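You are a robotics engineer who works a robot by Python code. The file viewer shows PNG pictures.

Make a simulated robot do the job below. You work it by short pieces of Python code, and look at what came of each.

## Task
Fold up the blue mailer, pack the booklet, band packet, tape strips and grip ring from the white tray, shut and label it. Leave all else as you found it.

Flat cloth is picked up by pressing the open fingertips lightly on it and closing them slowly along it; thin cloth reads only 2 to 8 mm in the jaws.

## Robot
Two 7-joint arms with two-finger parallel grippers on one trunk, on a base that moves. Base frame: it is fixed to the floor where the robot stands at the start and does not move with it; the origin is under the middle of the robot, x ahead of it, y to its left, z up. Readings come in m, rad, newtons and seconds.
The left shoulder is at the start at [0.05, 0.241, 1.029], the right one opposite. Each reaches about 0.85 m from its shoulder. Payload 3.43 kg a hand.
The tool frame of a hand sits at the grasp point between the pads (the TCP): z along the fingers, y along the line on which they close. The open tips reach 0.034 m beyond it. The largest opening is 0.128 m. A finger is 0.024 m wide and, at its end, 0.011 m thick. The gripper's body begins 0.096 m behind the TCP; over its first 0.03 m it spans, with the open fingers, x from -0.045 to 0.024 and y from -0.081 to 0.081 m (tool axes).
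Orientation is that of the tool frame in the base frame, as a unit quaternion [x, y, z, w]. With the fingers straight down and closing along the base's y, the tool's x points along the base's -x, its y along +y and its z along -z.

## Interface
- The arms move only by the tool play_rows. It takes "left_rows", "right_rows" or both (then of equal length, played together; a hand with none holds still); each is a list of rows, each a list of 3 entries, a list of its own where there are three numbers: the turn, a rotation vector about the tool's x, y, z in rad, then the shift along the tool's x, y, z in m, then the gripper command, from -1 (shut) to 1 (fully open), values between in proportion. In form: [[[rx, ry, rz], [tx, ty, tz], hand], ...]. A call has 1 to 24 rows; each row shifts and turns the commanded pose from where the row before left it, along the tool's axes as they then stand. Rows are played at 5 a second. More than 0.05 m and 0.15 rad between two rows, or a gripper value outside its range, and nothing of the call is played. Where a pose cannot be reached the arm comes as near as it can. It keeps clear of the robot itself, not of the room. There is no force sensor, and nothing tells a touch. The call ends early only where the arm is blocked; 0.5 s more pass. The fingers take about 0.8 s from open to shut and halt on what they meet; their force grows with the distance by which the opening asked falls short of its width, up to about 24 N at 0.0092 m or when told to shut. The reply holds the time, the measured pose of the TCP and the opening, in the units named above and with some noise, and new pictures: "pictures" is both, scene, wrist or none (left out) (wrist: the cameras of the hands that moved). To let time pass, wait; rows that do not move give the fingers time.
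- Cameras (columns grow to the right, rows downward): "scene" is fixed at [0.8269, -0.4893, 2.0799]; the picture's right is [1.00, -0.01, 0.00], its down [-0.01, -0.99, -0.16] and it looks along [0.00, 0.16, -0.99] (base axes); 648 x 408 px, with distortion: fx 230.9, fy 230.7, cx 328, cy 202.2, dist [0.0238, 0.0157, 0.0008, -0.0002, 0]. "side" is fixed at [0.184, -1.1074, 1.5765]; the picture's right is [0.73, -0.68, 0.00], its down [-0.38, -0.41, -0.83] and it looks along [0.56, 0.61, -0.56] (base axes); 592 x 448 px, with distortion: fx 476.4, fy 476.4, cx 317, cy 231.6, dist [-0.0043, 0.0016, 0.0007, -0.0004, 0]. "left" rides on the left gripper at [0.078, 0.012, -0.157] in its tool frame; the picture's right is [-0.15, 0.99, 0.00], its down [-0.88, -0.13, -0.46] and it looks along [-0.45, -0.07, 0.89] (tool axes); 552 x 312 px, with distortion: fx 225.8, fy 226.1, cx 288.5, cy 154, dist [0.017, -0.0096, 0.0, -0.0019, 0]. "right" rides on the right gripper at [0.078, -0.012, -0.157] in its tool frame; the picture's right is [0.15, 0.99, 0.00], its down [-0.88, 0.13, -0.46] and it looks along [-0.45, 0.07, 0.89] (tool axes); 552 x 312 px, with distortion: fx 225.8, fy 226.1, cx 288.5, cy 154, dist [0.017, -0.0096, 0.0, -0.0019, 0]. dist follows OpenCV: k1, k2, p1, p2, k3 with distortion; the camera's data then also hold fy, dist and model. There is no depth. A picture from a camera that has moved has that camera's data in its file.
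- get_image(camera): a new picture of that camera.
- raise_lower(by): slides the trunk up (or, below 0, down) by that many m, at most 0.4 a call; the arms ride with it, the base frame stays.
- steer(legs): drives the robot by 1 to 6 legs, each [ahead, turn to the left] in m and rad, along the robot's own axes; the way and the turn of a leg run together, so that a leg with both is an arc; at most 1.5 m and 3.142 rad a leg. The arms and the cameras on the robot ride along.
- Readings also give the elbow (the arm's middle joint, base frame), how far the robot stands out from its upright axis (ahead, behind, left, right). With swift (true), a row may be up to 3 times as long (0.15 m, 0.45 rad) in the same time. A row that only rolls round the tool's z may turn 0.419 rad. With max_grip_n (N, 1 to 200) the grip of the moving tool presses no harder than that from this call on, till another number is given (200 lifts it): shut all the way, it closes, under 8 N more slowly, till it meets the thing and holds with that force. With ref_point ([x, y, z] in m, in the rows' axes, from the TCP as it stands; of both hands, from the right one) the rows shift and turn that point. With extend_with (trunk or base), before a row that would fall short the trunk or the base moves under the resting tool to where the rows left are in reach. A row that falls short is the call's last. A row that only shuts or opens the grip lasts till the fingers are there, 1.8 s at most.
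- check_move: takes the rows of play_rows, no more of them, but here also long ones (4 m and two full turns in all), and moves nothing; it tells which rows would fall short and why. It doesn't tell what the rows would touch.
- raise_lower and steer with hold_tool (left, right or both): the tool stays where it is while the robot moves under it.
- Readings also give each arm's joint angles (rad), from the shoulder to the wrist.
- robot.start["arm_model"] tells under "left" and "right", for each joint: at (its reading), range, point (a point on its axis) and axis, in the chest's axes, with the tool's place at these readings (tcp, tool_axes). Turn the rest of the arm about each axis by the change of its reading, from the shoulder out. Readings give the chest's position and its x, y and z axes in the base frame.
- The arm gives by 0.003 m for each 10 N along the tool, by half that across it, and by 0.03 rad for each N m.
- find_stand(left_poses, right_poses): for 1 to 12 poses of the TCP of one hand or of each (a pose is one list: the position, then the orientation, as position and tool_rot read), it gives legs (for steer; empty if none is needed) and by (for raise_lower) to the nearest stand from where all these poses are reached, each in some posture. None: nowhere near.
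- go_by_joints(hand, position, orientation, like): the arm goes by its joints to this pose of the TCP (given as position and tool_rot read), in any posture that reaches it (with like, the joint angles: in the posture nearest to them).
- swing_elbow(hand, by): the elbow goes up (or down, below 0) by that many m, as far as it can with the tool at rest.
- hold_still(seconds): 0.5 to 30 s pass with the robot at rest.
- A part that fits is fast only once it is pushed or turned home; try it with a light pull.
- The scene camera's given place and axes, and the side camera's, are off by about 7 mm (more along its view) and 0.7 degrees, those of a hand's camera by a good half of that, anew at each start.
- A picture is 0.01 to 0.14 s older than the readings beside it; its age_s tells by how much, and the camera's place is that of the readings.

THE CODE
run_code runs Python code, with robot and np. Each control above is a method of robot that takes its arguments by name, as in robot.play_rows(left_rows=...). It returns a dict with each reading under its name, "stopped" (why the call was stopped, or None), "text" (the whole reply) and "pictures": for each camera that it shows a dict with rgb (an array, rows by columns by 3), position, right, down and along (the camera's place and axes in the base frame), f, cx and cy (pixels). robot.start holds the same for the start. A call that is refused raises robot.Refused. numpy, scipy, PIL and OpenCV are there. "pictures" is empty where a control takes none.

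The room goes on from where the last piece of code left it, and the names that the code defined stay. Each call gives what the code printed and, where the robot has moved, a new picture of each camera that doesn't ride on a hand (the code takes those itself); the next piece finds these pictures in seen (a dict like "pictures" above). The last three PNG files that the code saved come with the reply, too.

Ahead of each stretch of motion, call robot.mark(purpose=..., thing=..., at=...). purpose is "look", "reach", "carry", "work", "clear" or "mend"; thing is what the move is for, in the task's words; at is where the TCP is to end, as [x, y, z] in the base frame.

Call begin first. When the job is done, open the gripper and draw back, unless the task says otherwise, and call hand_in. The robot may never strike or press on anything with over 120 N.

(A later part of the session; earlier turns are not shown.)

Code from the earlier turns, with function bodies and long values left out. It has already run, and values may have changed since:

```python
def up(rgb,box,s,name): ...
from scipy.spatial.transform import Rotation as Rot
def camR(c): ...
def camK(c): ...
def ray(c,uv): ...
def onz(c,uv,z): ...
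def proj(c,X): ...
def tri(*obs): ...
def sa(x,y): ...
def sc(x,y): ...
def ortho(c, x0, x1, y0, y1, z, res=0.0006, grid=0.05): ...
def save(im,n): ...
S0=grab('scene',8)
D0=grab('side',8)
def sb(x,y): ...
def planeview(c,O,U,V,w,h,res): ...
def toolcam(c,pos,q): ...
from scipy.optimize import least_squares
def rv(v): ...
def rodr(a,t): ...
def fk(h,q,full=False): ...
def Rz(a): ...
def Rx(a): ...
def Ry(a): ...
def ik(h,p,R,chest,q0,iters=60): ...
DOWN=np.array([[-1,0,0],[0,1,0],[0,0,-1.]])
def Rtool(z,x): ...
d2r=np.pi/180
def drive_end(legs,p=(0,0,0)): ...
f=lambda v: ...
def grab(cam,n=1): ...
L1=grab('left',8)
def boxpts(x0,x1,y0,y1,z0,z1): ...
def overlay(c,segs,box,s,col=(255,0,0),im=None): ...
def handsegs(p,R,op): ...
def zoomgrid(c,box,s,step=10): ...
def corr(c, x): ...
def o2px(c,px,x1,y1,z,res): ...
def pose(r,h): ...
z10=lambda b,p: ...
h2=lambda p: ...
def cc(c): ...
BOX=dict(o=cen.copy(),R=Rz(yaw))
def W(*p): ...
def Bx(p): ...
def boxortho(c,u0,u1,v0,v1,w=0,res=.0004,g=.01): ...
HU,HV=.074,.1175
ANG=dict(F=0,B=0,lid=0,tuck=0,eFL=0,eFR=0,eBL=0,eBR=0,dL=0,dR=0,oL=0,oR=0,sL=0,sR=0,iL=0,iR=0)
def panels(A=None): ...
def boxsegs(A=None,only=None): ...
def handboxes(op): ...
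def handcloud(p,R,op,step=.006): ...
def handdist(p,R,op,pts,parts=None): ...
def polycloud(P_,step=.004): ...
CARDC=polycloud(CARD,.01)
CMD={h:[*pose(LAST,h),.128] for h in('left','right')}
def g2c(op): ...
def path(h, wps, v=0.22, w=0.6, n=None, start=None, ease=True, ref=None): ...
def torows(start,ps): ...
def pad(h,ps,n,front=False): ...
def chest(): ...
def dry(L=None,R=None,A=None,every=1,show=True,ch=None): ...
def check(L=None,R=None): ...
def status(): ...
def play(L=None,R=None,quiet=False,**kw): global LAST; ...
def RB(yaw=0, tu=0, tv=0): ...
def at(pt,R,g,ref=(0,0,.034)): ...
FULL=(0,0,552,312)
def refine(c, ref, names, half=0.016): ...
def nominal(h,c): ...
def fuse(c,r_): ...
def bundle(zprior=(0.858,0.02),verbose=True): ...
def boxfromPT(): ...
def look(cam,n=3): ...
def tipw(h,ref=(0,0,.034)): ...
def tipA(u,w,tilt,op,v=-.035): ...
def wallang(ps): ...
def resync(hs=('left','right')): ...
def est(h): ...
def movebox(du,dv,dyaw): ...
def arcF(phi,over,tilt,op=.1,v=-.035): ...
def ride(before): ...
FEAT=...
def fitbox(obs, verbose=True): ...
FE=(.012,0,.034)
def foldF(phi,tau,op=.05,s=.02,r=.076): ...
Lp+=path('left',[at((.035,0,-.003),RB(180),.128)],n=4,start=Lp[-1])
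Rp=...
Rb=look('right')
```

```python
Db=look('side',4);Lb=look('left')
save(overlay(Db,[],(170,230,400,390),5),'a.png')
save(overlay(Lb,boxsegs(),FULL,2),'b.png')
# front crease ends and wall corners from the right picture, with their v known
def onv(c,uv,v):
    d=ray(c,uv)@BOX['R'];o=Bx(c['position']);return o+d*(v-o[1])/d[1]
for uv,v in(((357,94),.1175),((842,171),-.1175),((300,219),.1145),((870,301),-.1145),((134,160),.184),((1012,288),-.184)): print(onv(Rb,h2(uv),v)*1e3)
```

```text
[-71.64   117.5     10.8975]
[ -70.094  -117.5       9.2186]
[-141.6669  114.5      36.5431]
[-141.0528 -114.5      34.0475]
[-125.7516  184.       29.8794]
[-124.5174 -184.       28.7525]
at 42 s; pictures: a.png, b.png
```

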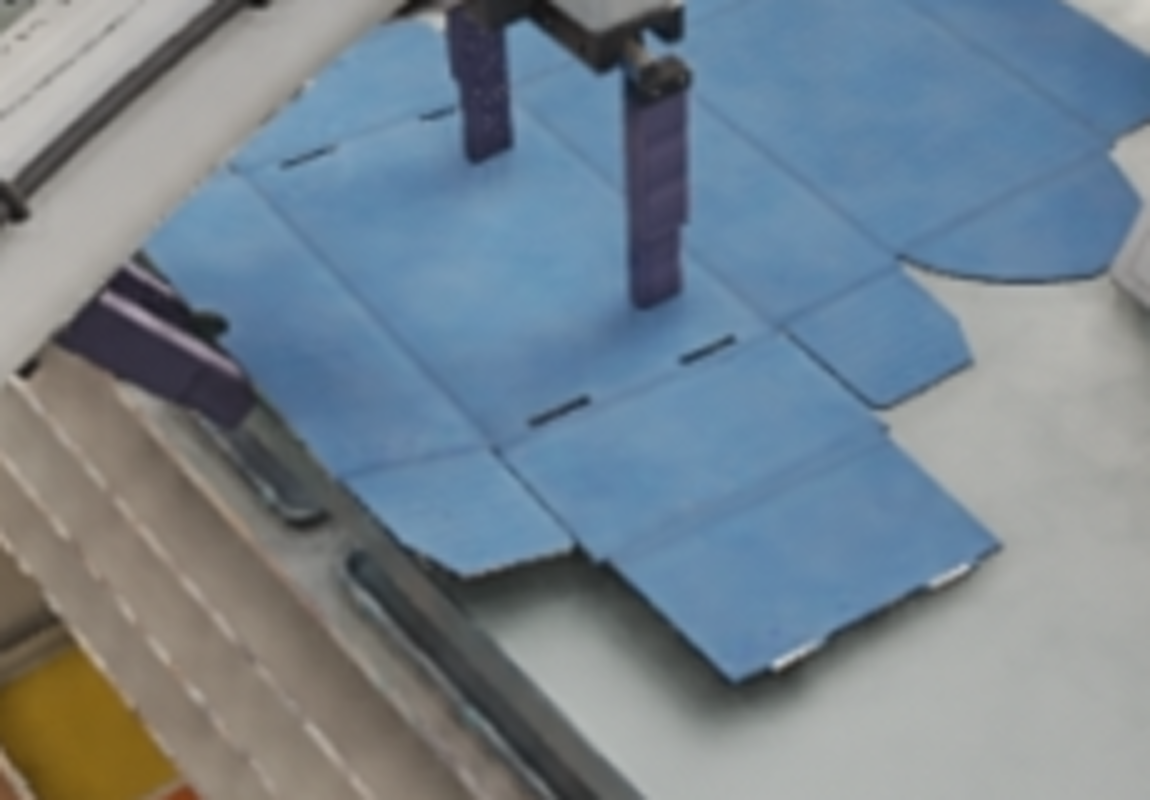

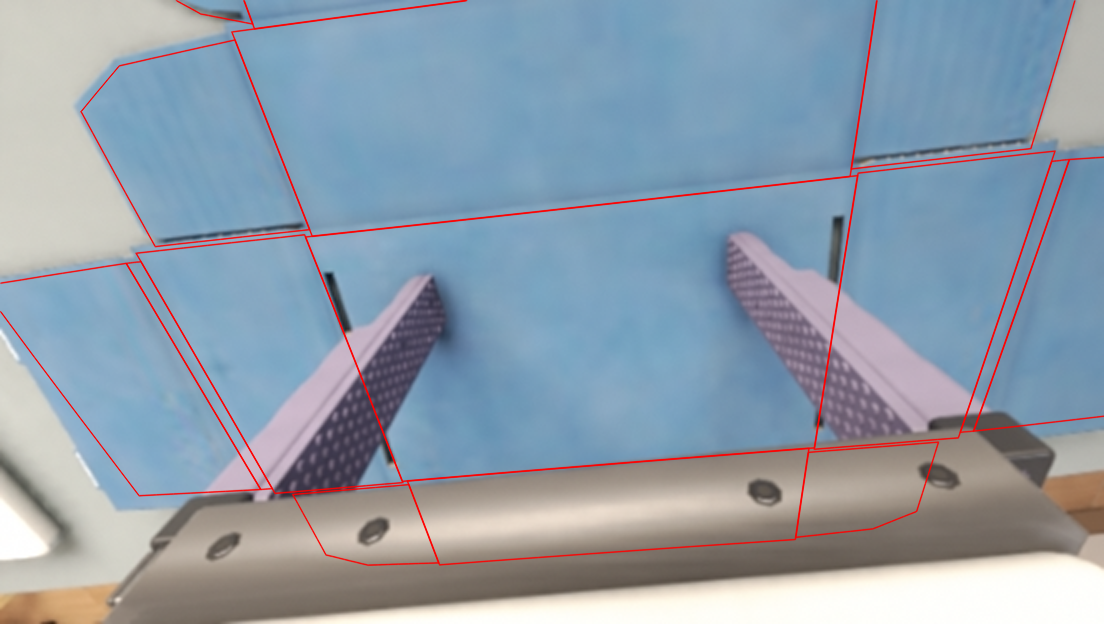

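```python
movebox(.003,0,0)
Lp=path('left',[at((.03,0,-.001),RB(180),.128),at((-.012,0,-.002),RB(180),.128)],n=5)
robot.mark(purpose='work',thing='blue mailer front wall',at=Lp[-1][0].tolist())
play(L=Lp)
Rb=look('right');print(tipw('right',FE),tipw('left'))
save(overlay(Rb,boxsegs(dict(F=28)),FULL,2),'a.png')
```

```text
t 43.3
  left uvw [-9.9751 -0.2508 37.7291] err(box,mm) [ 2.  -0.3  5.7] rot [-0.001 -0.01   0.001] open 0.1276
  right uvw [-162.0612    0.2092   39.2291] err(box,mm) [-1.7  0.2 -0.5] rot [0.004 0.005 0.007] open 0.0502
[-132.0151    0.4831   19.3004] [-9.6357 -0.2328  3.7308]
at 43 s; pictures: scene, side, a.png
```

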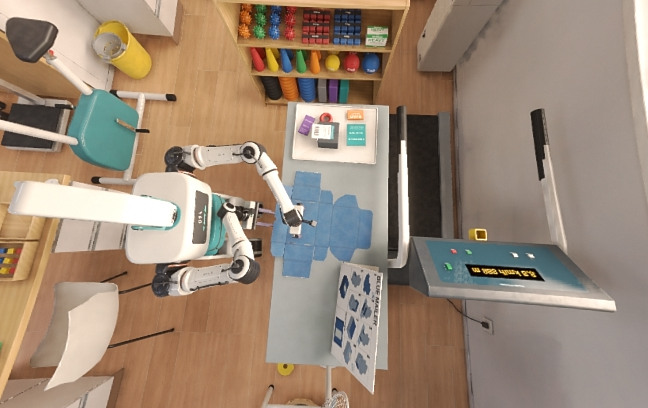

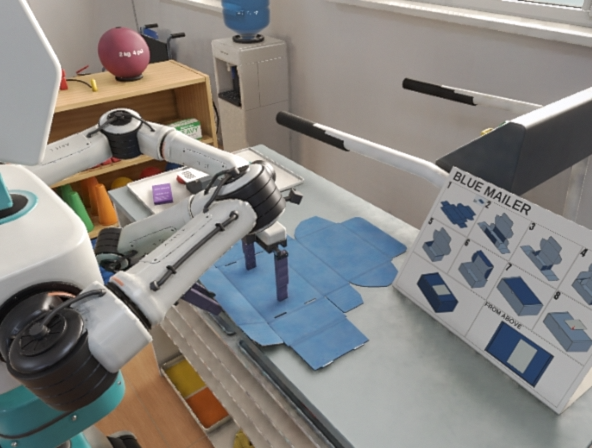

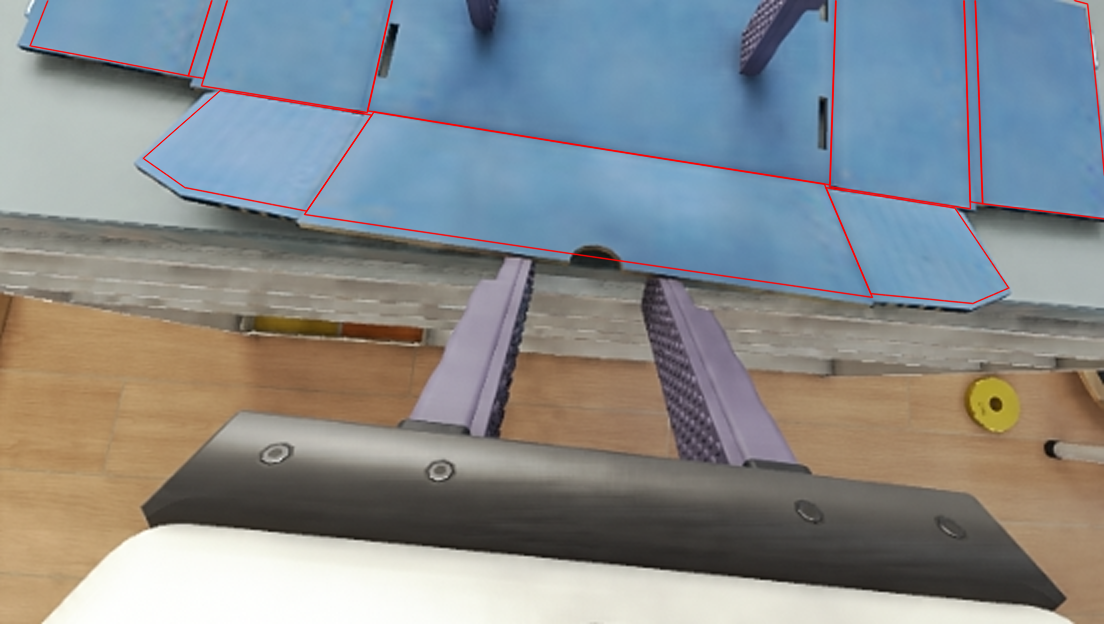

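```python
Rp=path('right',[foldF(p,t) for p,t in((45,44),(60,46),(80,48))],n=6,ref=FE,ease=False)
play(R=Rp)
Rb=look('right');print(tipw('right',FE),tipw('left'))
save(overlay(Rb,boxsegs(dict(F=80)),FULL,2),'a.png')
```

```text
t 44.9
  left uvw [-11.2419   0.3196  36.0291] err(box,mm) [0.8 0.3 4. ] rot [-0.    -0.006  0.003] open 0.1276
  right uvw [-120.2346    1.1992   66.7291] err(box,mm) [-1.2  1.2 -0.9] rot [ 0.003  0.011 -0.004] open 0.0502
[-87.0919   1.1065  52.5322] [-11.0382   0.3306   2.0297]
at 45 s; pictures: scene, side, a.png
```

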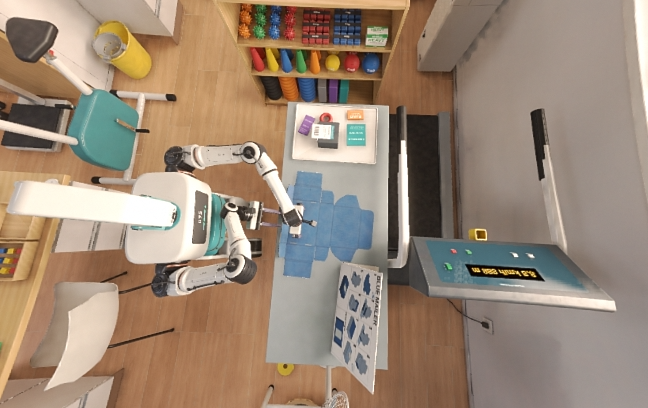

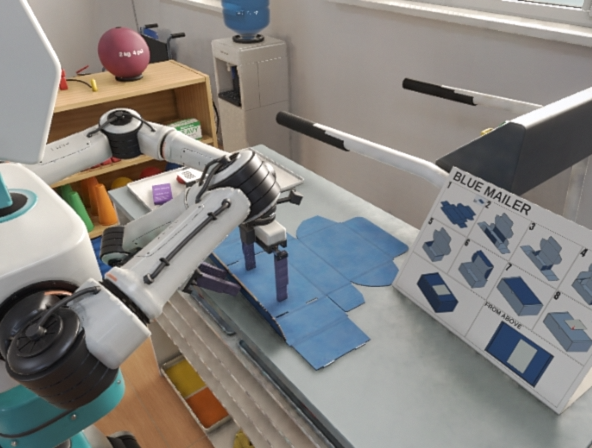

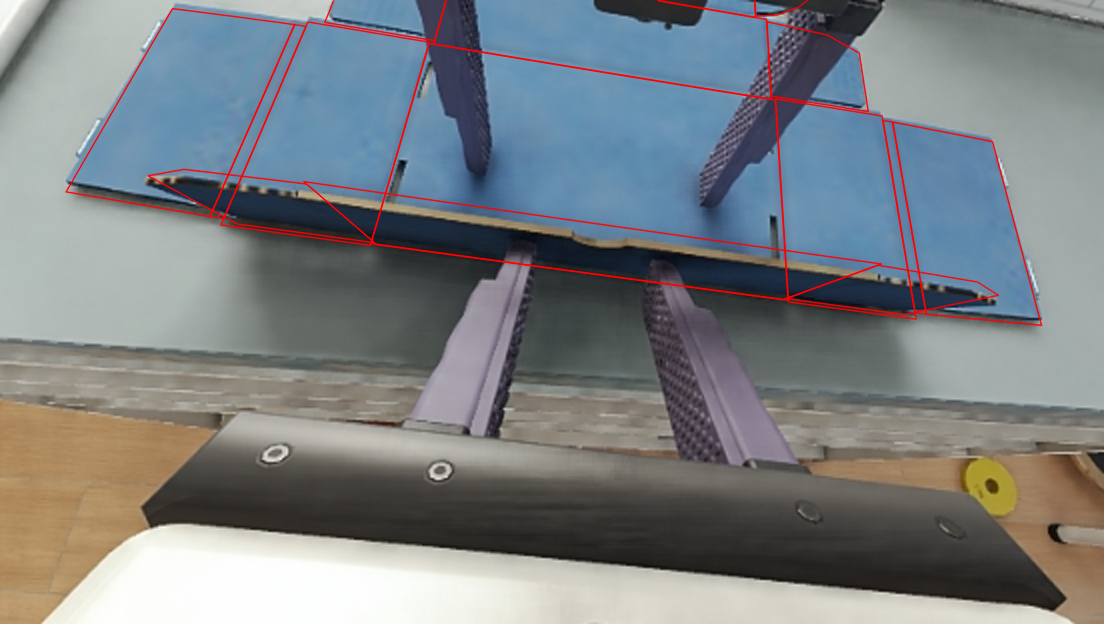

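```python
Rp=path('right',[foldF(p,t) for p,t in((95,49),(110,50),(124,50))],n=6,ref=FE,ease=False)
Lp=path('left',[at((-.011,0,-.003),RB(180),.128)],n=2)
dry(Lp,Rp,every=5)
play(Lp,Rp)
Ra=look('right');print(tipw('right',FE),tipw('left'))
Rp=path('right',[foldF(p,t) for p,t in((105,48),(88,45),(72,42))],n=5,ref=FE)
play(R=Rp)
Rb=look('right');print(tipw('right',FE),tipw('left'))
save(np.vstack([overlay(Ra,boxsegs(dict(F=120)),FULL,2),overlay(Rb,boxsegs(dict(F=90)),FULL,2)]),'a.png')
```

```text
0 | l ik 0/0.00 mg0.50(j2) z-0 card245 base:-3 | r ik 0/0.00 mg0.33(j2) z39 card338  | hh 62
 5 | l ik 0/0.00 mg0.51(j2) z-1 card244 base:-3 | r ik 0/0.00 mg0.38(j2) z31 card307  | hh 36
t 46.5
  left uvw [-10.8282  -0.7429  35.7291] err(box,mm) [ 0.2 -0.7  4.7] rot [-0.    -0.002  0.003] open 0.1276
  right uvw [-79.1038   0.2053  59.8291] err(box,mm) [-1.   0.2  0.6] rot [ 0.002  0.003 -0.002] open 0.0502
[-45.3798   0.1422  47.0741] [-10.7604  -0.7392   1.7292]
t 48.1
  left uvw [-10.9277  -0.7534  35.7291] err(box,mm) [ 0.1 -0.8  4.7] rot [-0.    -0.002  0.003] open 0.1276
  right uvw [-124.0921    0.5915   68.7291] err(box,mm) [ 0.8  0.6 -0.1] rot [-0.002 -0.    -0.003] open 0.0502
[-92.4151   0.4791  51.5084] [-10.8598  -0.7497   1.7292]
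at 48 s; pictures: scene, side, a.png
```

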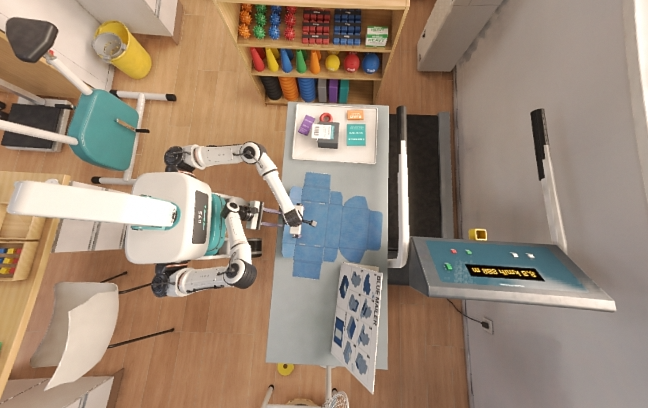

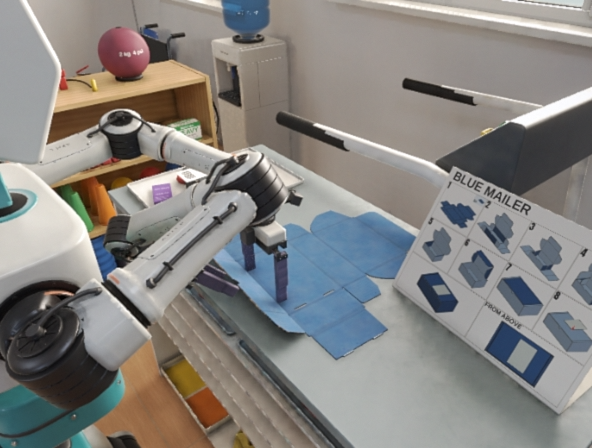

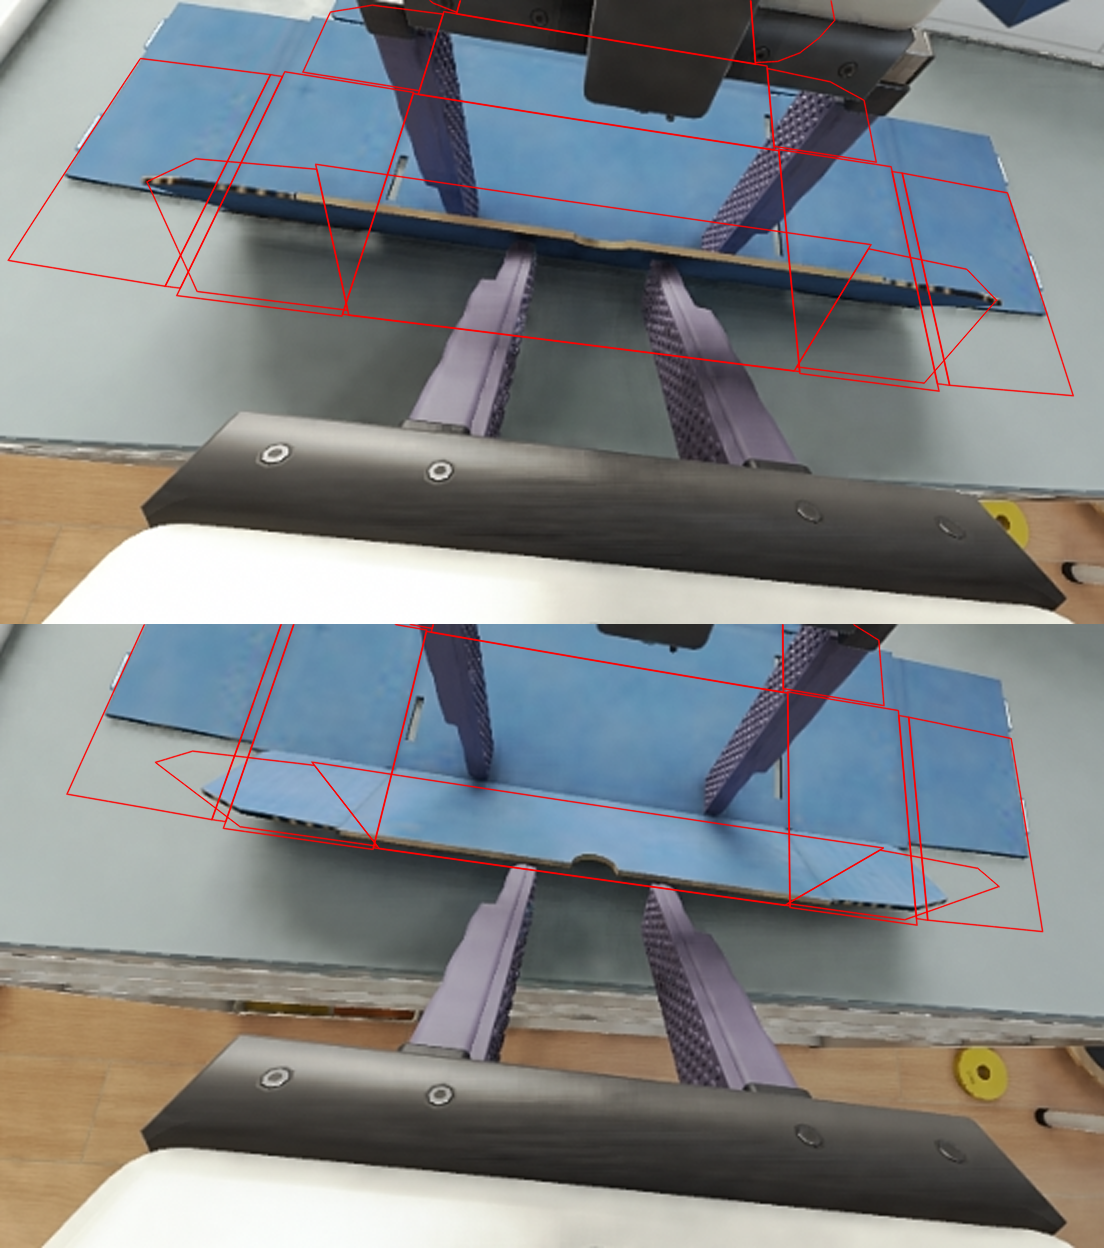

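```python
def pan(name,pt,A=None):
    # world place of a point given in flat-blank coordinates, on the named panel
    P0=panels({k:0 for k in ANG})[name];P1=panels(A)[name]
    a,b,c=P0[0],P0[1],P0[2];X=W(pt[0],pt[1],0)
    s=np.linalg.lstsq(np.array([b-a,c-a]).T,X-a,rcond=None)[0]
    Y=P1[0]+s[0]*(P1[1]-P1[0])+s[1]*(P1[2]-P1[0])
    if len(pt)>2:
        n0=np.cross(b-a,c-a);n1=np.cross(P1[1]-P1[0],P1[2]-P1[0]);Y=Y+n1/np.linalg.norm(n1)*np.sign(n0@BOX['R'][:,2])*pt[2]
    return Y
def fit(obs,angs=(),place=True,tilt=False):
    # obs: (camera, panel, flat point, pixel)
    o0=BOX['o'].copy();R0=BOX['R'].copy();a0=[ANG[k] for k in angs]
    def setx(x):
        BOX['o']=o0+np.array([x[0],x[1],x[3]*tilt])*place;BOX['R']=rv([x[4]*tilt,x[5]*tilt,x[2]*place])@R0
        for k,v in zip(angs,x[6:]): ANG[k]=v
    def res(x):
        setx(x);return np.r_[np.concatenate([proj(c,pan(n,X))[0]-uv for c,n,X,uv in obs]),x[:6]*1e-2]
    s=least_squares(res,np.r_[np.zeros(6),a0],x_scale=np.r_[.001,.001,.01,.001,.01,.01,np.ones(len(angs))],loss='soft_l1',diff_step=None);setx(s.x)
    print('box',BOX['o'],'rotvec deg',Rot.from_matrix(BOX['R']).as_rotvec()/d2r,{k:round(ANG[k],1) for k in angs},'res',np.round(s.fun[:-6],1))
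Lb=look('left');ANG['F']=45
hb=lambda p:h2((p[0],p[1]-624))
fit([(Rb,'base',(-.0395,.1114),hb((414,718))),(Rb,'iL',(-.068,.274),hb((107,715))),(Rb,'iR',(-.068,-.274),hb((1027,856))),(Rb,'iR',(.067,-.274),hb((1001,680))),(Rb,'oR',(-.075,-.1175),hb((789,829))),
(Rb,'F',(-.1399,0),hb((594,854))),(Rb,'eFL',(-.133,.184),hb((203,789))),(Rb,'eFR',(-.133,-.184),hb((946,901)))],['F'])
save(np.vstack([overlay(c,boxsegs(),FULL,2) for c in(Lb,Rb)]),'a.png')
for h in CMD: print(h,Bx(est(h)[0])*1e3,Bx(CMD[h][0])*1e3)
```

```text
box [ 0.7317 -0.4046  0.8623] rotvec deg [ 0.      0.     -6.2916] {'F': np.float64(34.5)} res [ 1.  -0.7 -0.7 -2.   0.6 -0.2 -0.3 -0.1 -0.4 -0.1  0.3  1.  -1.5  0.3  1.6 -0.1]
left [-61.5222  -0.6397  34.8192] [-61.395   -0.1351  31.    ]
right [-174.6455    0.1635   68.3717] [-175.269    -0.6806   68.8785]
at 48 s; pictures: a.png
```

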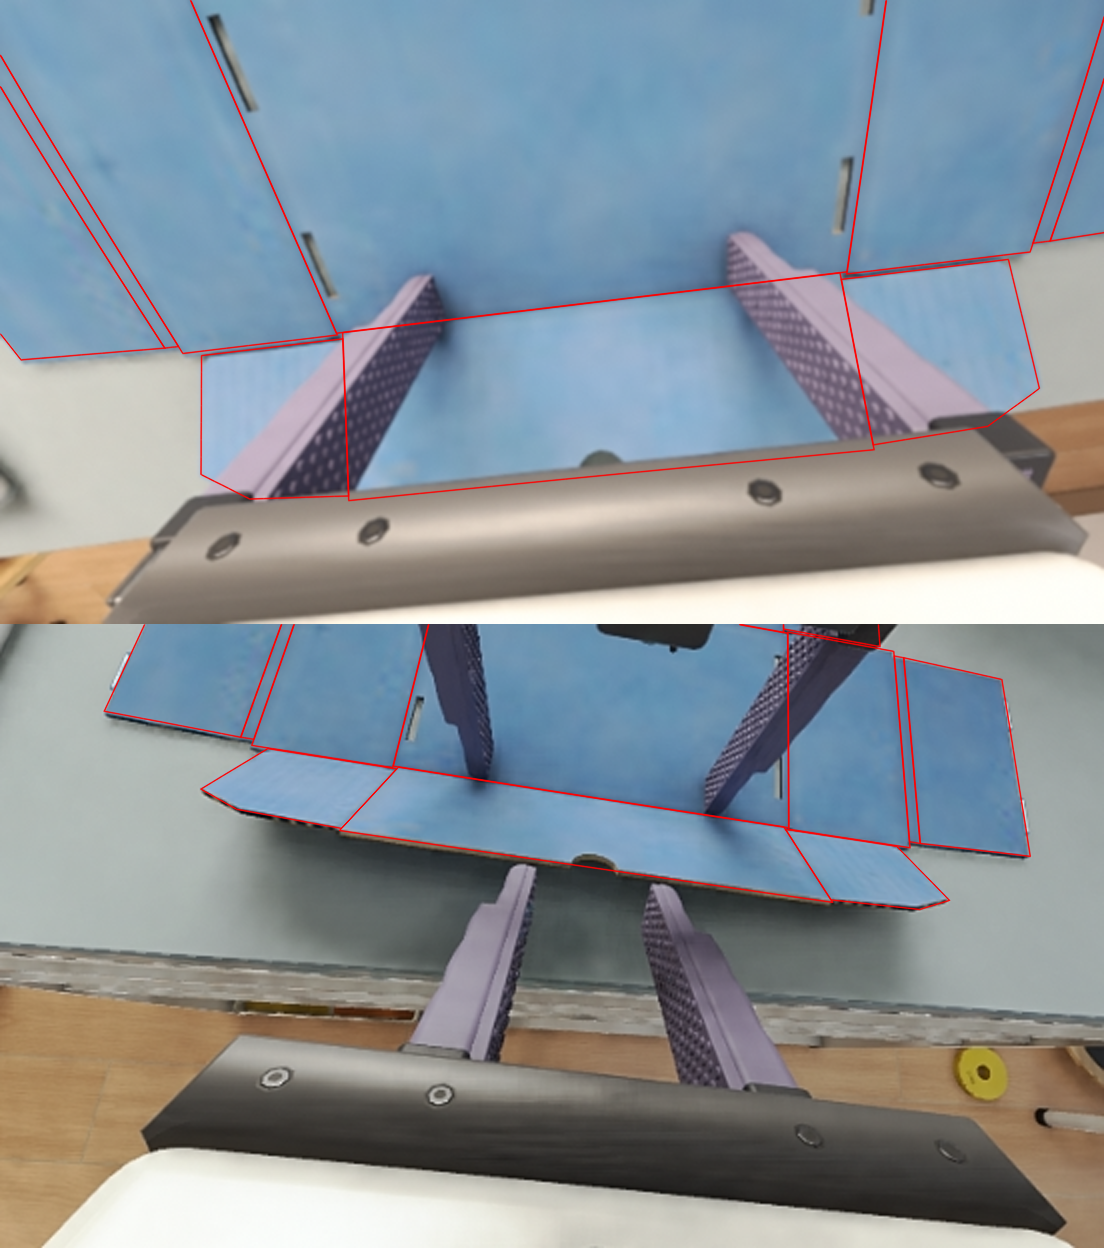

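```python
save(overlay(cc(L1),[],(395,0,552,230),5),'a.png')
save(overlay(cc(D0),[],(125,140,310,235),7),'b.png')
save(overlay(cc(S0),[],(288,98,384,168),12),'c.png')
```

```text
at 48 s; pictures: a.png, b.png, c.png
```

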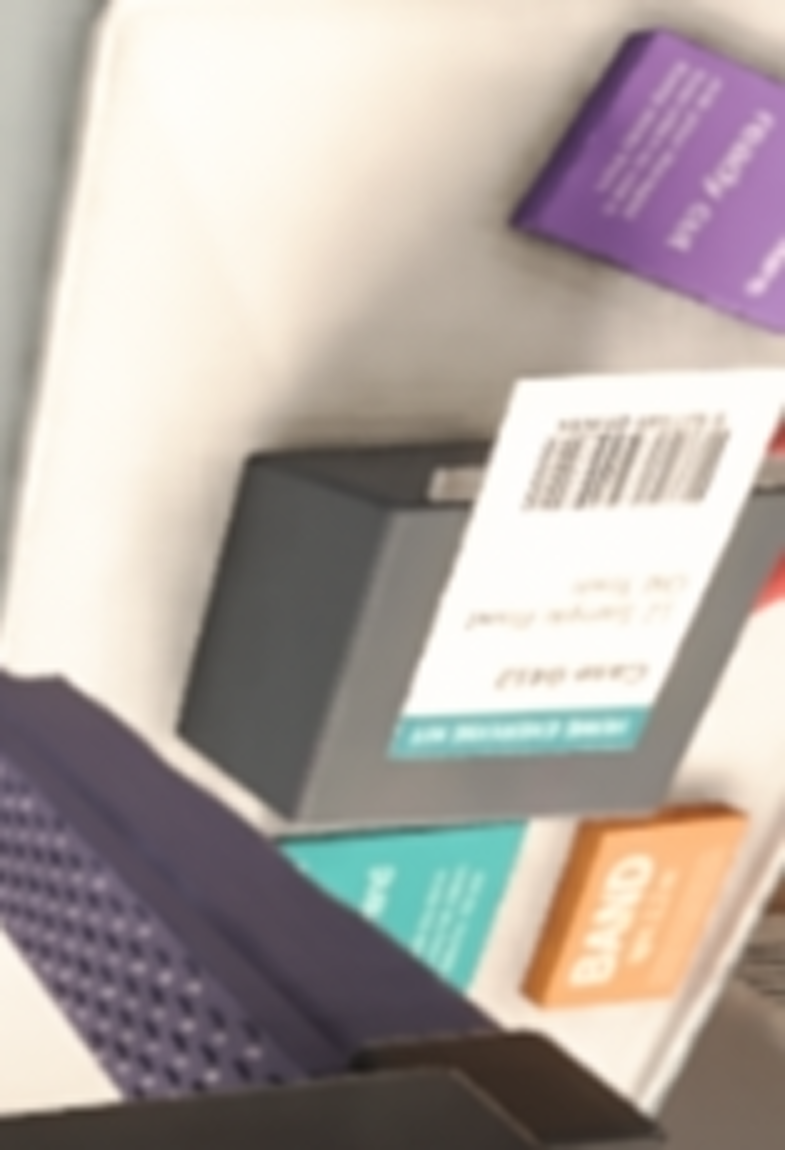

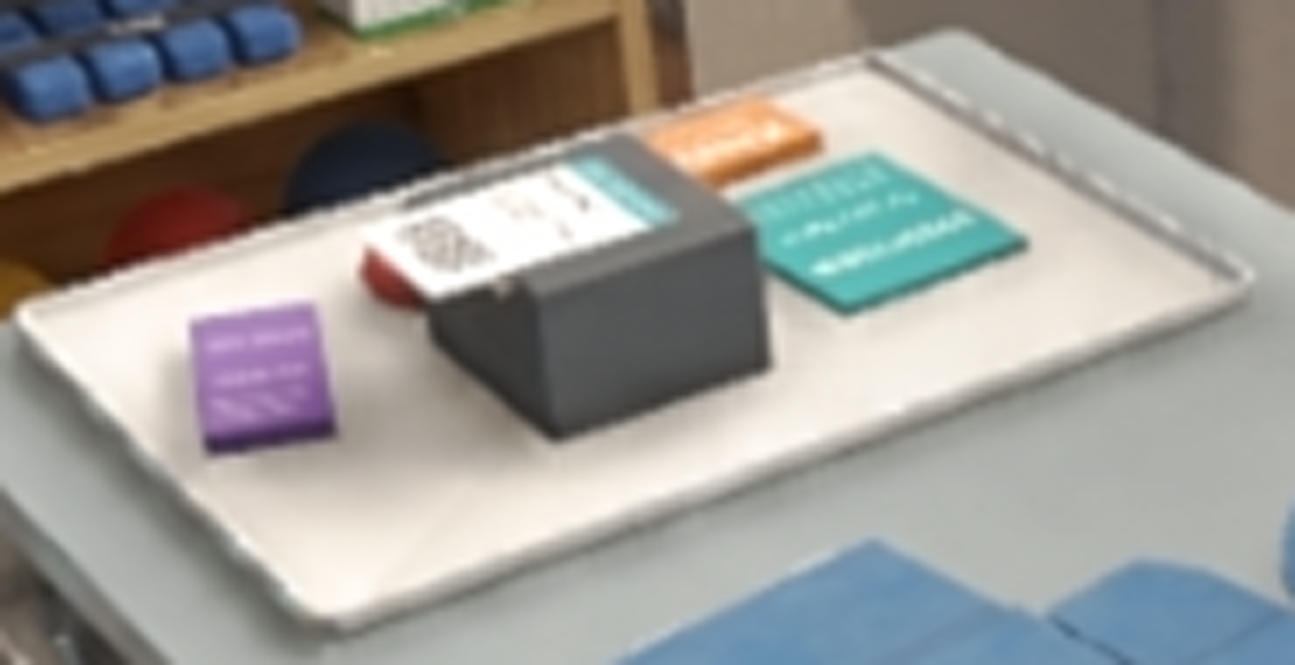

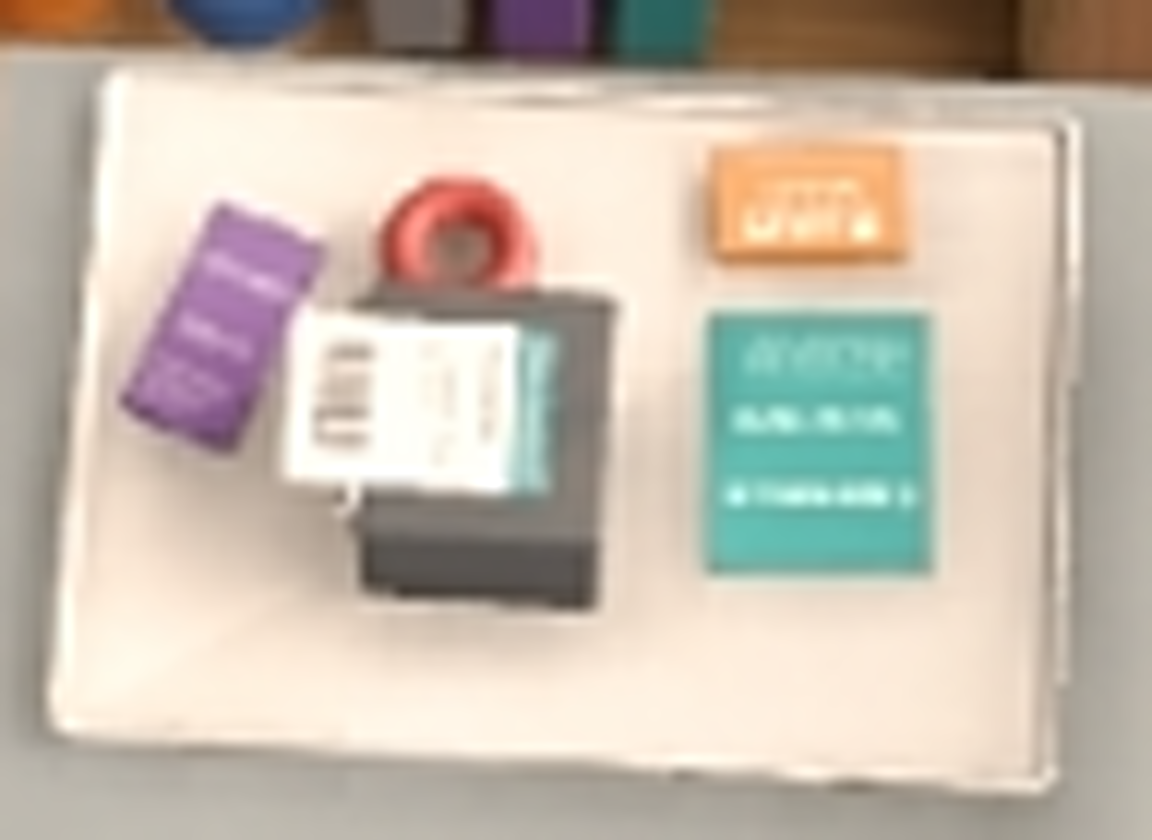

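```python
def zp(box,s,p): return np.array([box[0]+(p[0]+.5)/s-.5,box[1]+(p[1]+.5)/s-.5])
fa=lambda p:(cc(L1),zp((395,0),5,p));fb=lambda p:(cc(D0),zp((125,140),7,p));fc=lambda p:(cc(S0),zp((288,98),12,p))
TP={}
for n,o in dict(lab_nr=[fa((515,380)),fb((422,300)),fc((282,483))],lab_nl=[fb((358,235)),fc((295,312))],lab_fr=[fa((390,757)),fb((683,217)),fc((548,496))],lab_fl=[fa((637,750)),fb((598,155)),fc((555,328))],
 disp_top_nr=[fa((390,505)),fb((538,288)),fc((355,533))],disp_top_fr=[fa((295,825)),fb((757,222)),fc((600,540))],disp_bot_nr=[fa((247,457)),fb((555,440)),fc((360,595))],disp_top_fl=[fa((660,808)),fb((622,133)),fc((617,298))],
 tray_nr=[fb((320,622)),fc((50,730))],tray_fr=[fb((1255,278)),fc((1058,790))],tray_fl=[fb((878,52)),fc((1080,115))],tray_nl=[fb((15,315)),fc((103,72))],
 tape_nr=[fa((655,32)),fb((205,435)),fc((122,398))],tape_fr=[fa((527,230)),fb((335,418)),fc((228,442))],tape_nl=[fb((190,320)),fc((218,200))],tape_fl=[fb((316,303)),fc((328,245))],
 book_nr=[fb((843,308)),fc((705,574))],book_fr=[fb((1027,240)),fc((933,572))],book_fl=[fb((873,150)),fc((931,313))],band_fr=[fa((548,1008)),fb((822,132)),fc((905,248))],band_fl=[fb((765,97)),fc((903,145))]).items():
    TP[n],e=tri(*o);print(n,TP[n],np.round(np.array(e)*1e3,1))
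```

```text
lab_nr [0.7253 0.0381 0.9365] [1.8 2.8 1.4]
lab_nl [0.7325 0.1153 0.9356] [2.3 2.3]
lab_fr [0.842  0.0305 0.9379] [1.  0.5 0.5]
lab_fl [0.8465 0.1064 0.9398] [0.8 1.6 1.4]
disp_top_nr [0.7587 0.0107 0.9403] [1.4 1.4 1.2]
disp_top_fr [0.8654 0.0097 0.9353] [0.9 0.4 1.3]
disp_bot_nr [0.758  0.0125 0.8692] [0.9 0.8 1.4]
disp_top_fl [0.872  0.1245 0.9358] [1.5 0.8 1.4]
tray_nr [ 0.6161 -0.0521  0.8713] [0.2 0.2]
tray_fr [ 1.0723 -0.0792  0.87  ] [2. 2.]
tray_fl [1.0944 0.249  0.8687] [1.2 1.2]
tray_nl [0.6355 0.2698 0.8716] [2.6 2.6]
tape_nr [0.6469 0.1056 0.8745] [0.9 1.  1.4]
tape_fr [0.6962 0.0853 0.8722] [1.2 0.3 1.4]
tape_nl [0.6896 0.2046 0.8747] [0.8 0.8]
tape_fl [0.7404 0.1836 0.8729] [0.1 0.1]
book_nr [0.9145 0.023  0.8709] [0.7 0.7]
book_fr [1.0195 0.0245 0.8687] [0.5 0.5]
book_fl [1.0214 0.1501 0.8703] [0.1 0.1]
band_fr [1.0105 0.18   0.8746] [1.8 2.3 1.2]
band_fl [1.0106 0.2297 0.8755] [2. 2.]
at 48 s; pictures: none, as the robot has not moved
```

```python
def cuboid(x0,x1,y0,y1,z0,z1,st=.008):
    G=np.stack(np.meshgrid(*[np.linspace(a,b,max(2,int((b-a)/st)+1)) for a,b in((x0,x1),(y0,y1),(z0,z1))],indexing='ij'),-1);return G.reshape(-1,3)
TRAYC=np.vstack([cuboid(.755,.875,.008,.128,.86,.94),cuboid(.722,.76,.035,.118,.935,.94),polycloud(np.array([[.613,-.055,.877],[1.075,-.082,.877],[1.097,.252,.877],[.633,.272,.877]]),.01),cuboid(.78,.85,.14,.22,.86,.89)])
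OBST=np.vstack([CARDC,TRAYC]);CARD0=CARDC;CARDC=OBST
CMD['right']=[*est('right'),.05]
CMD['left'][0]=CMD['left'][0]+[0,-.0004,.0003]
def pinchF(phi,r=.022,v=0,op=0,dz=0,sw=0):
    d=np.array([-np.cos(phi*d2r),0,np.sin(phi*d2r)])
    R=BOX['R']@Ry(-(90-phi)*d2r)@Rx(sw*d2r)@Rz(-90*d2r)@DOWN
    return [W(np.array([-HU,v,-.0012+dz])+d*r)-R[:,2]*.034,R,op]
class newbox:
    def __init__(s,x,y,yaw,z=None,R=None): s.n=dict(o=np.array([x,y,BOX['o'][2] if z is None else z]),R=Rz(yaw*d2r) if R is None else R)
    def __enter__(s): s.old=dict(BOX);BOX.update(s.n)
    def __exit__(s,*a): BOX.update(s.old)
Rp=path('right',[at((-.165,0,.062),RB(-150,45),.04),pinchF(37,.095,0,.03),pinchF(36,.06,0,.024),pinchF(36,.028,0,.018)],v=.15)
with newbox(.66,-.45,15): LW=at((.165,.235,.09),RB(90,0,-66),0)
Lp=path('left',[at((-.045,.015,.035),RB(175),.115),at((.02,.13,.09),RB(140,0,-30),.05),LW],v=.2)
print(len(Lp),len(Rp));dry(Lp,Rp,every=1);print(check(Lp,Rp))
```

```text
18 18
 0 | l ik 0/0.00 mg0.51(j2) z27 card246  | r ik 0/0.00 mg0.35(j2) z40 card297 F:16 | hh 80
 1 | l ik 0/0.00 mg0.54(j2) z40 card250  | r ik 0/0.00 mg0.34(j2) z42 card298  | hh 86
 2 | l ik 0/0.00 mg0.57(j6) z47 card248  | r ik 0/0.00 mg0.32(j2) z44 card299  | hh 93
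 3 | l ik 0/0.00 mg0.58(j6) z53 card239  | r ik 0/0.00 mg0.30(j2) z46 card301  | hh 104
 4 | l ik 0/0.00 mg0.59(j6) z59 card229  | r ik 0/0.00 mg0.29(j2) z47 card303  | hh 117
 5 | l ik 0/0.00 mg0.60(j6) z65 card212  | r ik 0/0.00 mg0.28(j2) z46 card304  | hh 132
 6 | l ik 0/0.00 mg0.58(j6) z69 card194  | r ik 0/0.00 mg0.26(j2) z44 card306  | hh 149
 7 | l ik 0/0.00 mg0.56(j6) z73 card177  | r ik 0/0.00 mg0.24(j2) z43 card309  | hh 165
 8 | l ik 0/0.00 mg0.53(j6) z75 card161  | r ik 0/0.00 mg0.23(j2) z42 card311  | hh 177
 9 | l ik 0/0.00 mg0.60(j6) z77 card148  | r ik 0/0.00 mg0.22(j2) z42 card313  | hh 187
10 | l ik 0/0.00 mg0.66(j6) z79 card131  | r ik 0/0.00 mg0.21(j2) z41 card315  | hh 197
11 | l ik 0/0.00 mg0.72(j6) z81 card114  | r ik 0/0.00 mg0.20(j2) z40 card312  | hh 206
12 | l ik 0/0.00 mg0.76(j6) z83 card99  | r ik 0/0.00 mg0.19(j2) z39 card310  | hh 214
13 | l ik 0/0.00 mg0.79(j6) z84 card84  | r ik 0/0.00 mg0.19(j2) z39 card309  | hh 220
14 | l ik 0/0.00 mg0.80(j6) z84 card71  | r ik 0/0.00 mg0.19(j2) z38 card309  | hh 226
15 | l ik 0/0.00 mg0.81(j6) z84 card59  | r ik 0/0.00 mg0.21(j2) z26 card295 F:11 | hh 226
16 | l ik 0/0.00 mg0.81(j6) z83 card48  | r ik 0/0.00 mg0.24(j2) z13 card281 F:10 | hh 228
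17 | l ik 0/0.00 mg0.79(j6) z82 card36  | r ik 0/0.00 mg0.28(j2) z2 card270 F:8 | hh 230
every row is in reach
at 48 s; pictures: scene, side
```

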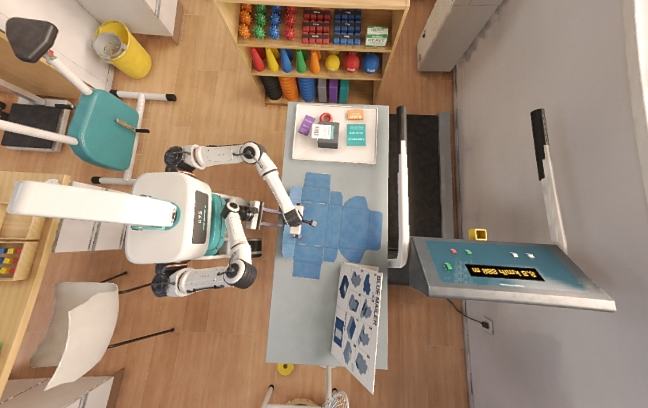

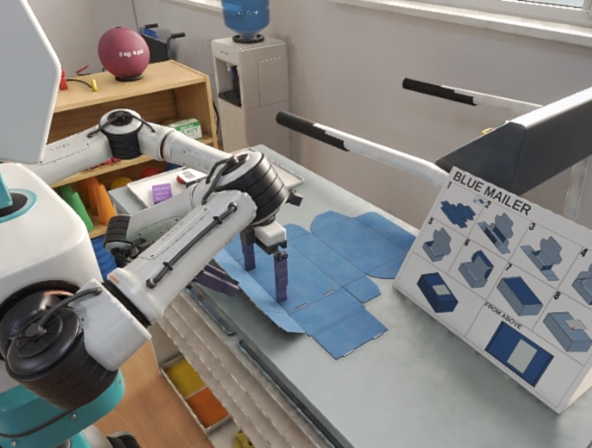

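```python
Rp=path('right',[at((-.165,0,.062),RB(-150,45),.04),pinchF(37,.095,0,.03)],n=14)
Rp+=path('right',[pinchF(36,.06,0,.022),pinchF(35.5,.029,0,.016)],n=5,start=Rp[-1])
Lp=path('left',[[CMD['left'][0]+[0,0,.012],CMD['left'][1],.128]],n=1)
Lp+=path('left',[at((-.04,.02,.04),RB(172),.115),at((.02,.13,.09),RB(140,0,-30),.05),LW],n=18,start=Lp[-1])
robot.mark(purpose='reach',thing='blue mailer front wall',at=Rp[-1][0].tolist())
play(Lp,Rp)
Rb=look('right');Lb=look('left')
save(np.vstack([overlay(c,boxsegs(),FULL,2) for c in(Lb,Rb)]),'a.png')
```

```text
t 52.8
  left uvw [ -9.3203 255.6555 106.4291] err(box,mm) [-0.1  0.8  2.6] rot [ 0.001  0.002 -0.001] open 0.0
  right uvw [-125.8557   -1.3635   35.0291] err(box,mm) [-0.6 -1.4 -0.4] rot [-0.     0.004  0.006] open 0.0157
at 53 s; pictures: scene, side, a.png
```

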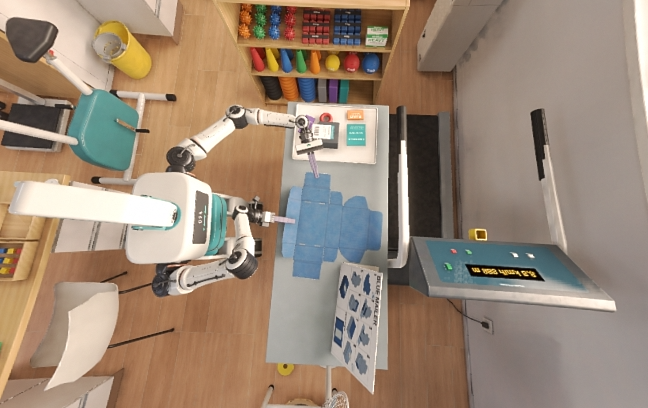

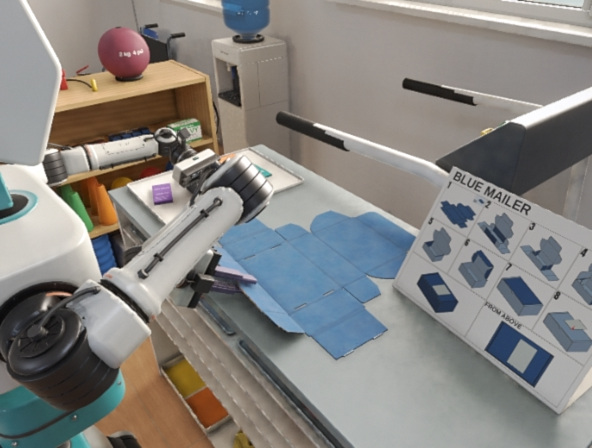

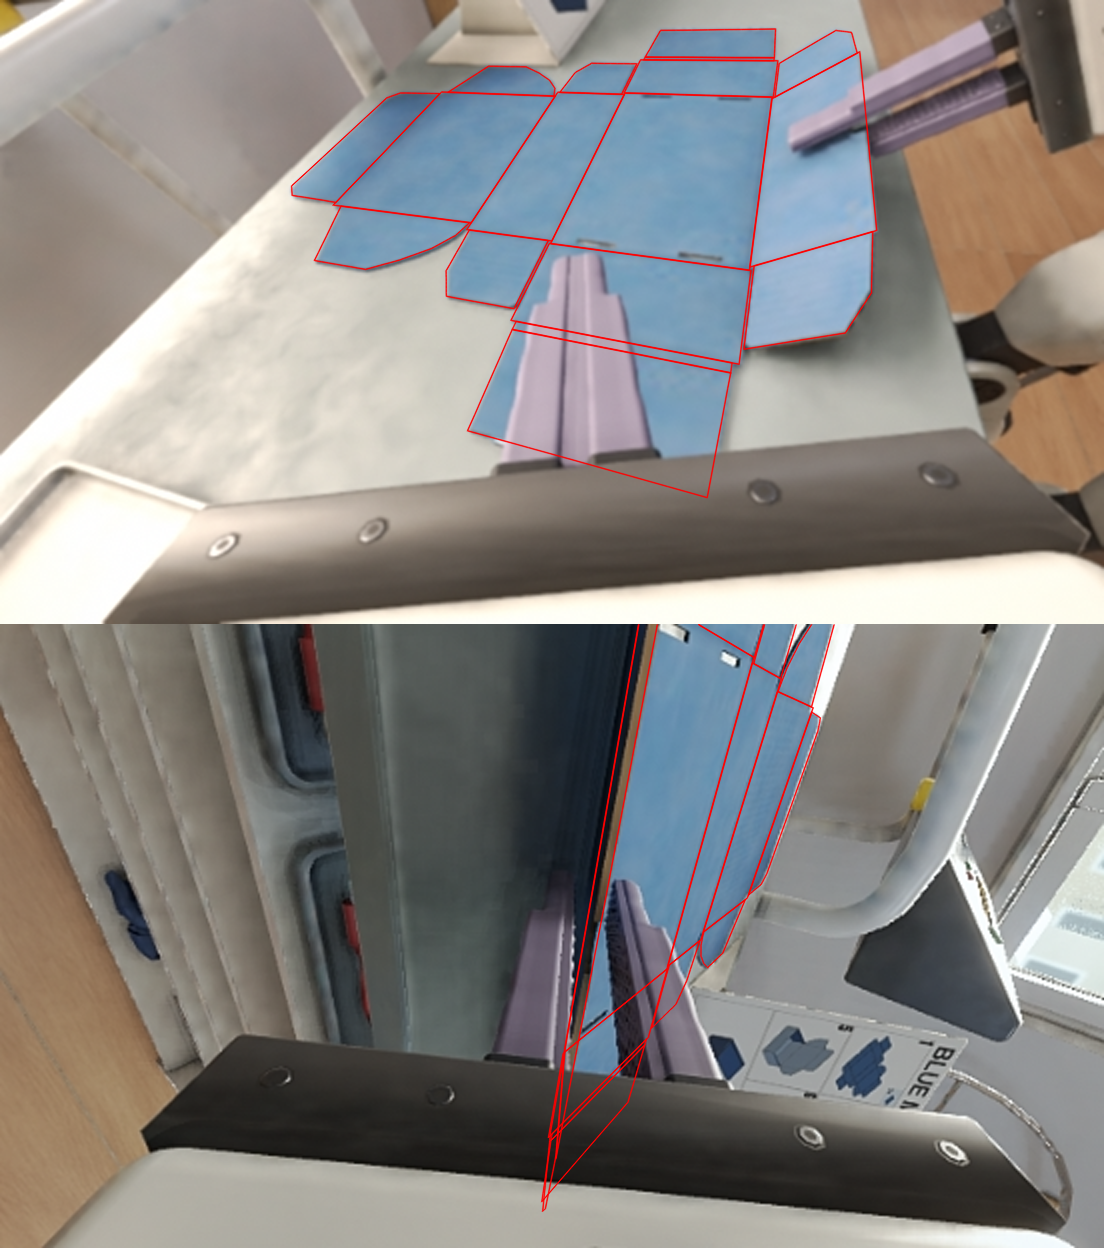

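```python
def boxpose(): return np.array([BOX['o'][0],BOX['o'][1],np.degrees(np.arctan2(BOX['R'][1,0],BOX['R'][0,0]))])
b0=boxpose();b1=np.array([.66,-.45,15.]);Rp=[];N=20
for i in range(1,N+1):
    s=i/N;s=s-0.15*np.sin(2*np.pi*s)/(2*np.pi);sb_=min(1,s/.8);sb_=sb_*sb_*(3-2*sb_)
    with newbox(*(b0+(b1-b0)*sb_)): Rp.append(pinchF(35.5+(132-35.5)*s,.029,0,0,dz=.001))
print(check(R=Rp));dry(R=Rp,every=4,A={})
robot.mark(purpose='work',thing='blue mailer front wall',at=Rp[-1][0].tolist())
play(R=[[CMD['right'][0],CMD['right'][1],0.]])
play(R=Rp)
BOX['o']=np.array([.66,-.45,BOX['o'][2]]);BOX['R']=Rz(15*d2r)
Lb=look('left');Db=look('side')
save(overlay(Lb,boxsegs(dict(F=132)),FULL,2),'a.png')
save(overlay(Db,boxsegs(dict(F=132)),(150,170,450,400),4),'b.png')
```

```text
every row is in reach
 0 | r ik 0/0.00 mg0.33(j2) z13 card274 F:-5 | hh 227
 4 | r ik 0/0.00 mg0.49(j4) z21 card306 F:-4 | hh 234
 8 | r ik 0/0.00 mg0.62(j4) z29 card302 F:-5 | hh 247
12 | r ik 0/0.00 mg0.50(j6) z29 card255 F:-5 | hh 226
16 | r ik 0/0.00 mg0.22(j6) z22 card214 F:-5 | hh 180
19 | r ik 22/0.09 mg0.00(j6) z17 card191 F:-5 | hh 151
t 53.4
  left uvw [ -9.3203 255.6555 106.5291] err(box,mm) [-0.1  0.8  2.7] rot [ 0.001  0.002 -0.001] open 0.0
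  right uvw [-125.4472   -1.4191   35.2291] err(box,mm) [-0.2 -1.4 -0.2] rot [-0.     0.003  0.003] open 0.0027
t 58.3
  left uvw [ -9.0659 256.086  106.2291] err(box,mm) [0.2 1.2 2.4] rot [0.002 0.005 0.001] open 0.0
  right uvw [-94.7893 -64.1371  46.5291] err(box,mm) [ 1.2  0.4 -0.1] rot [0.004 0.004 0.001] open 0.0027
at 58 s; pictures: scene, side, a.png, b.png
```

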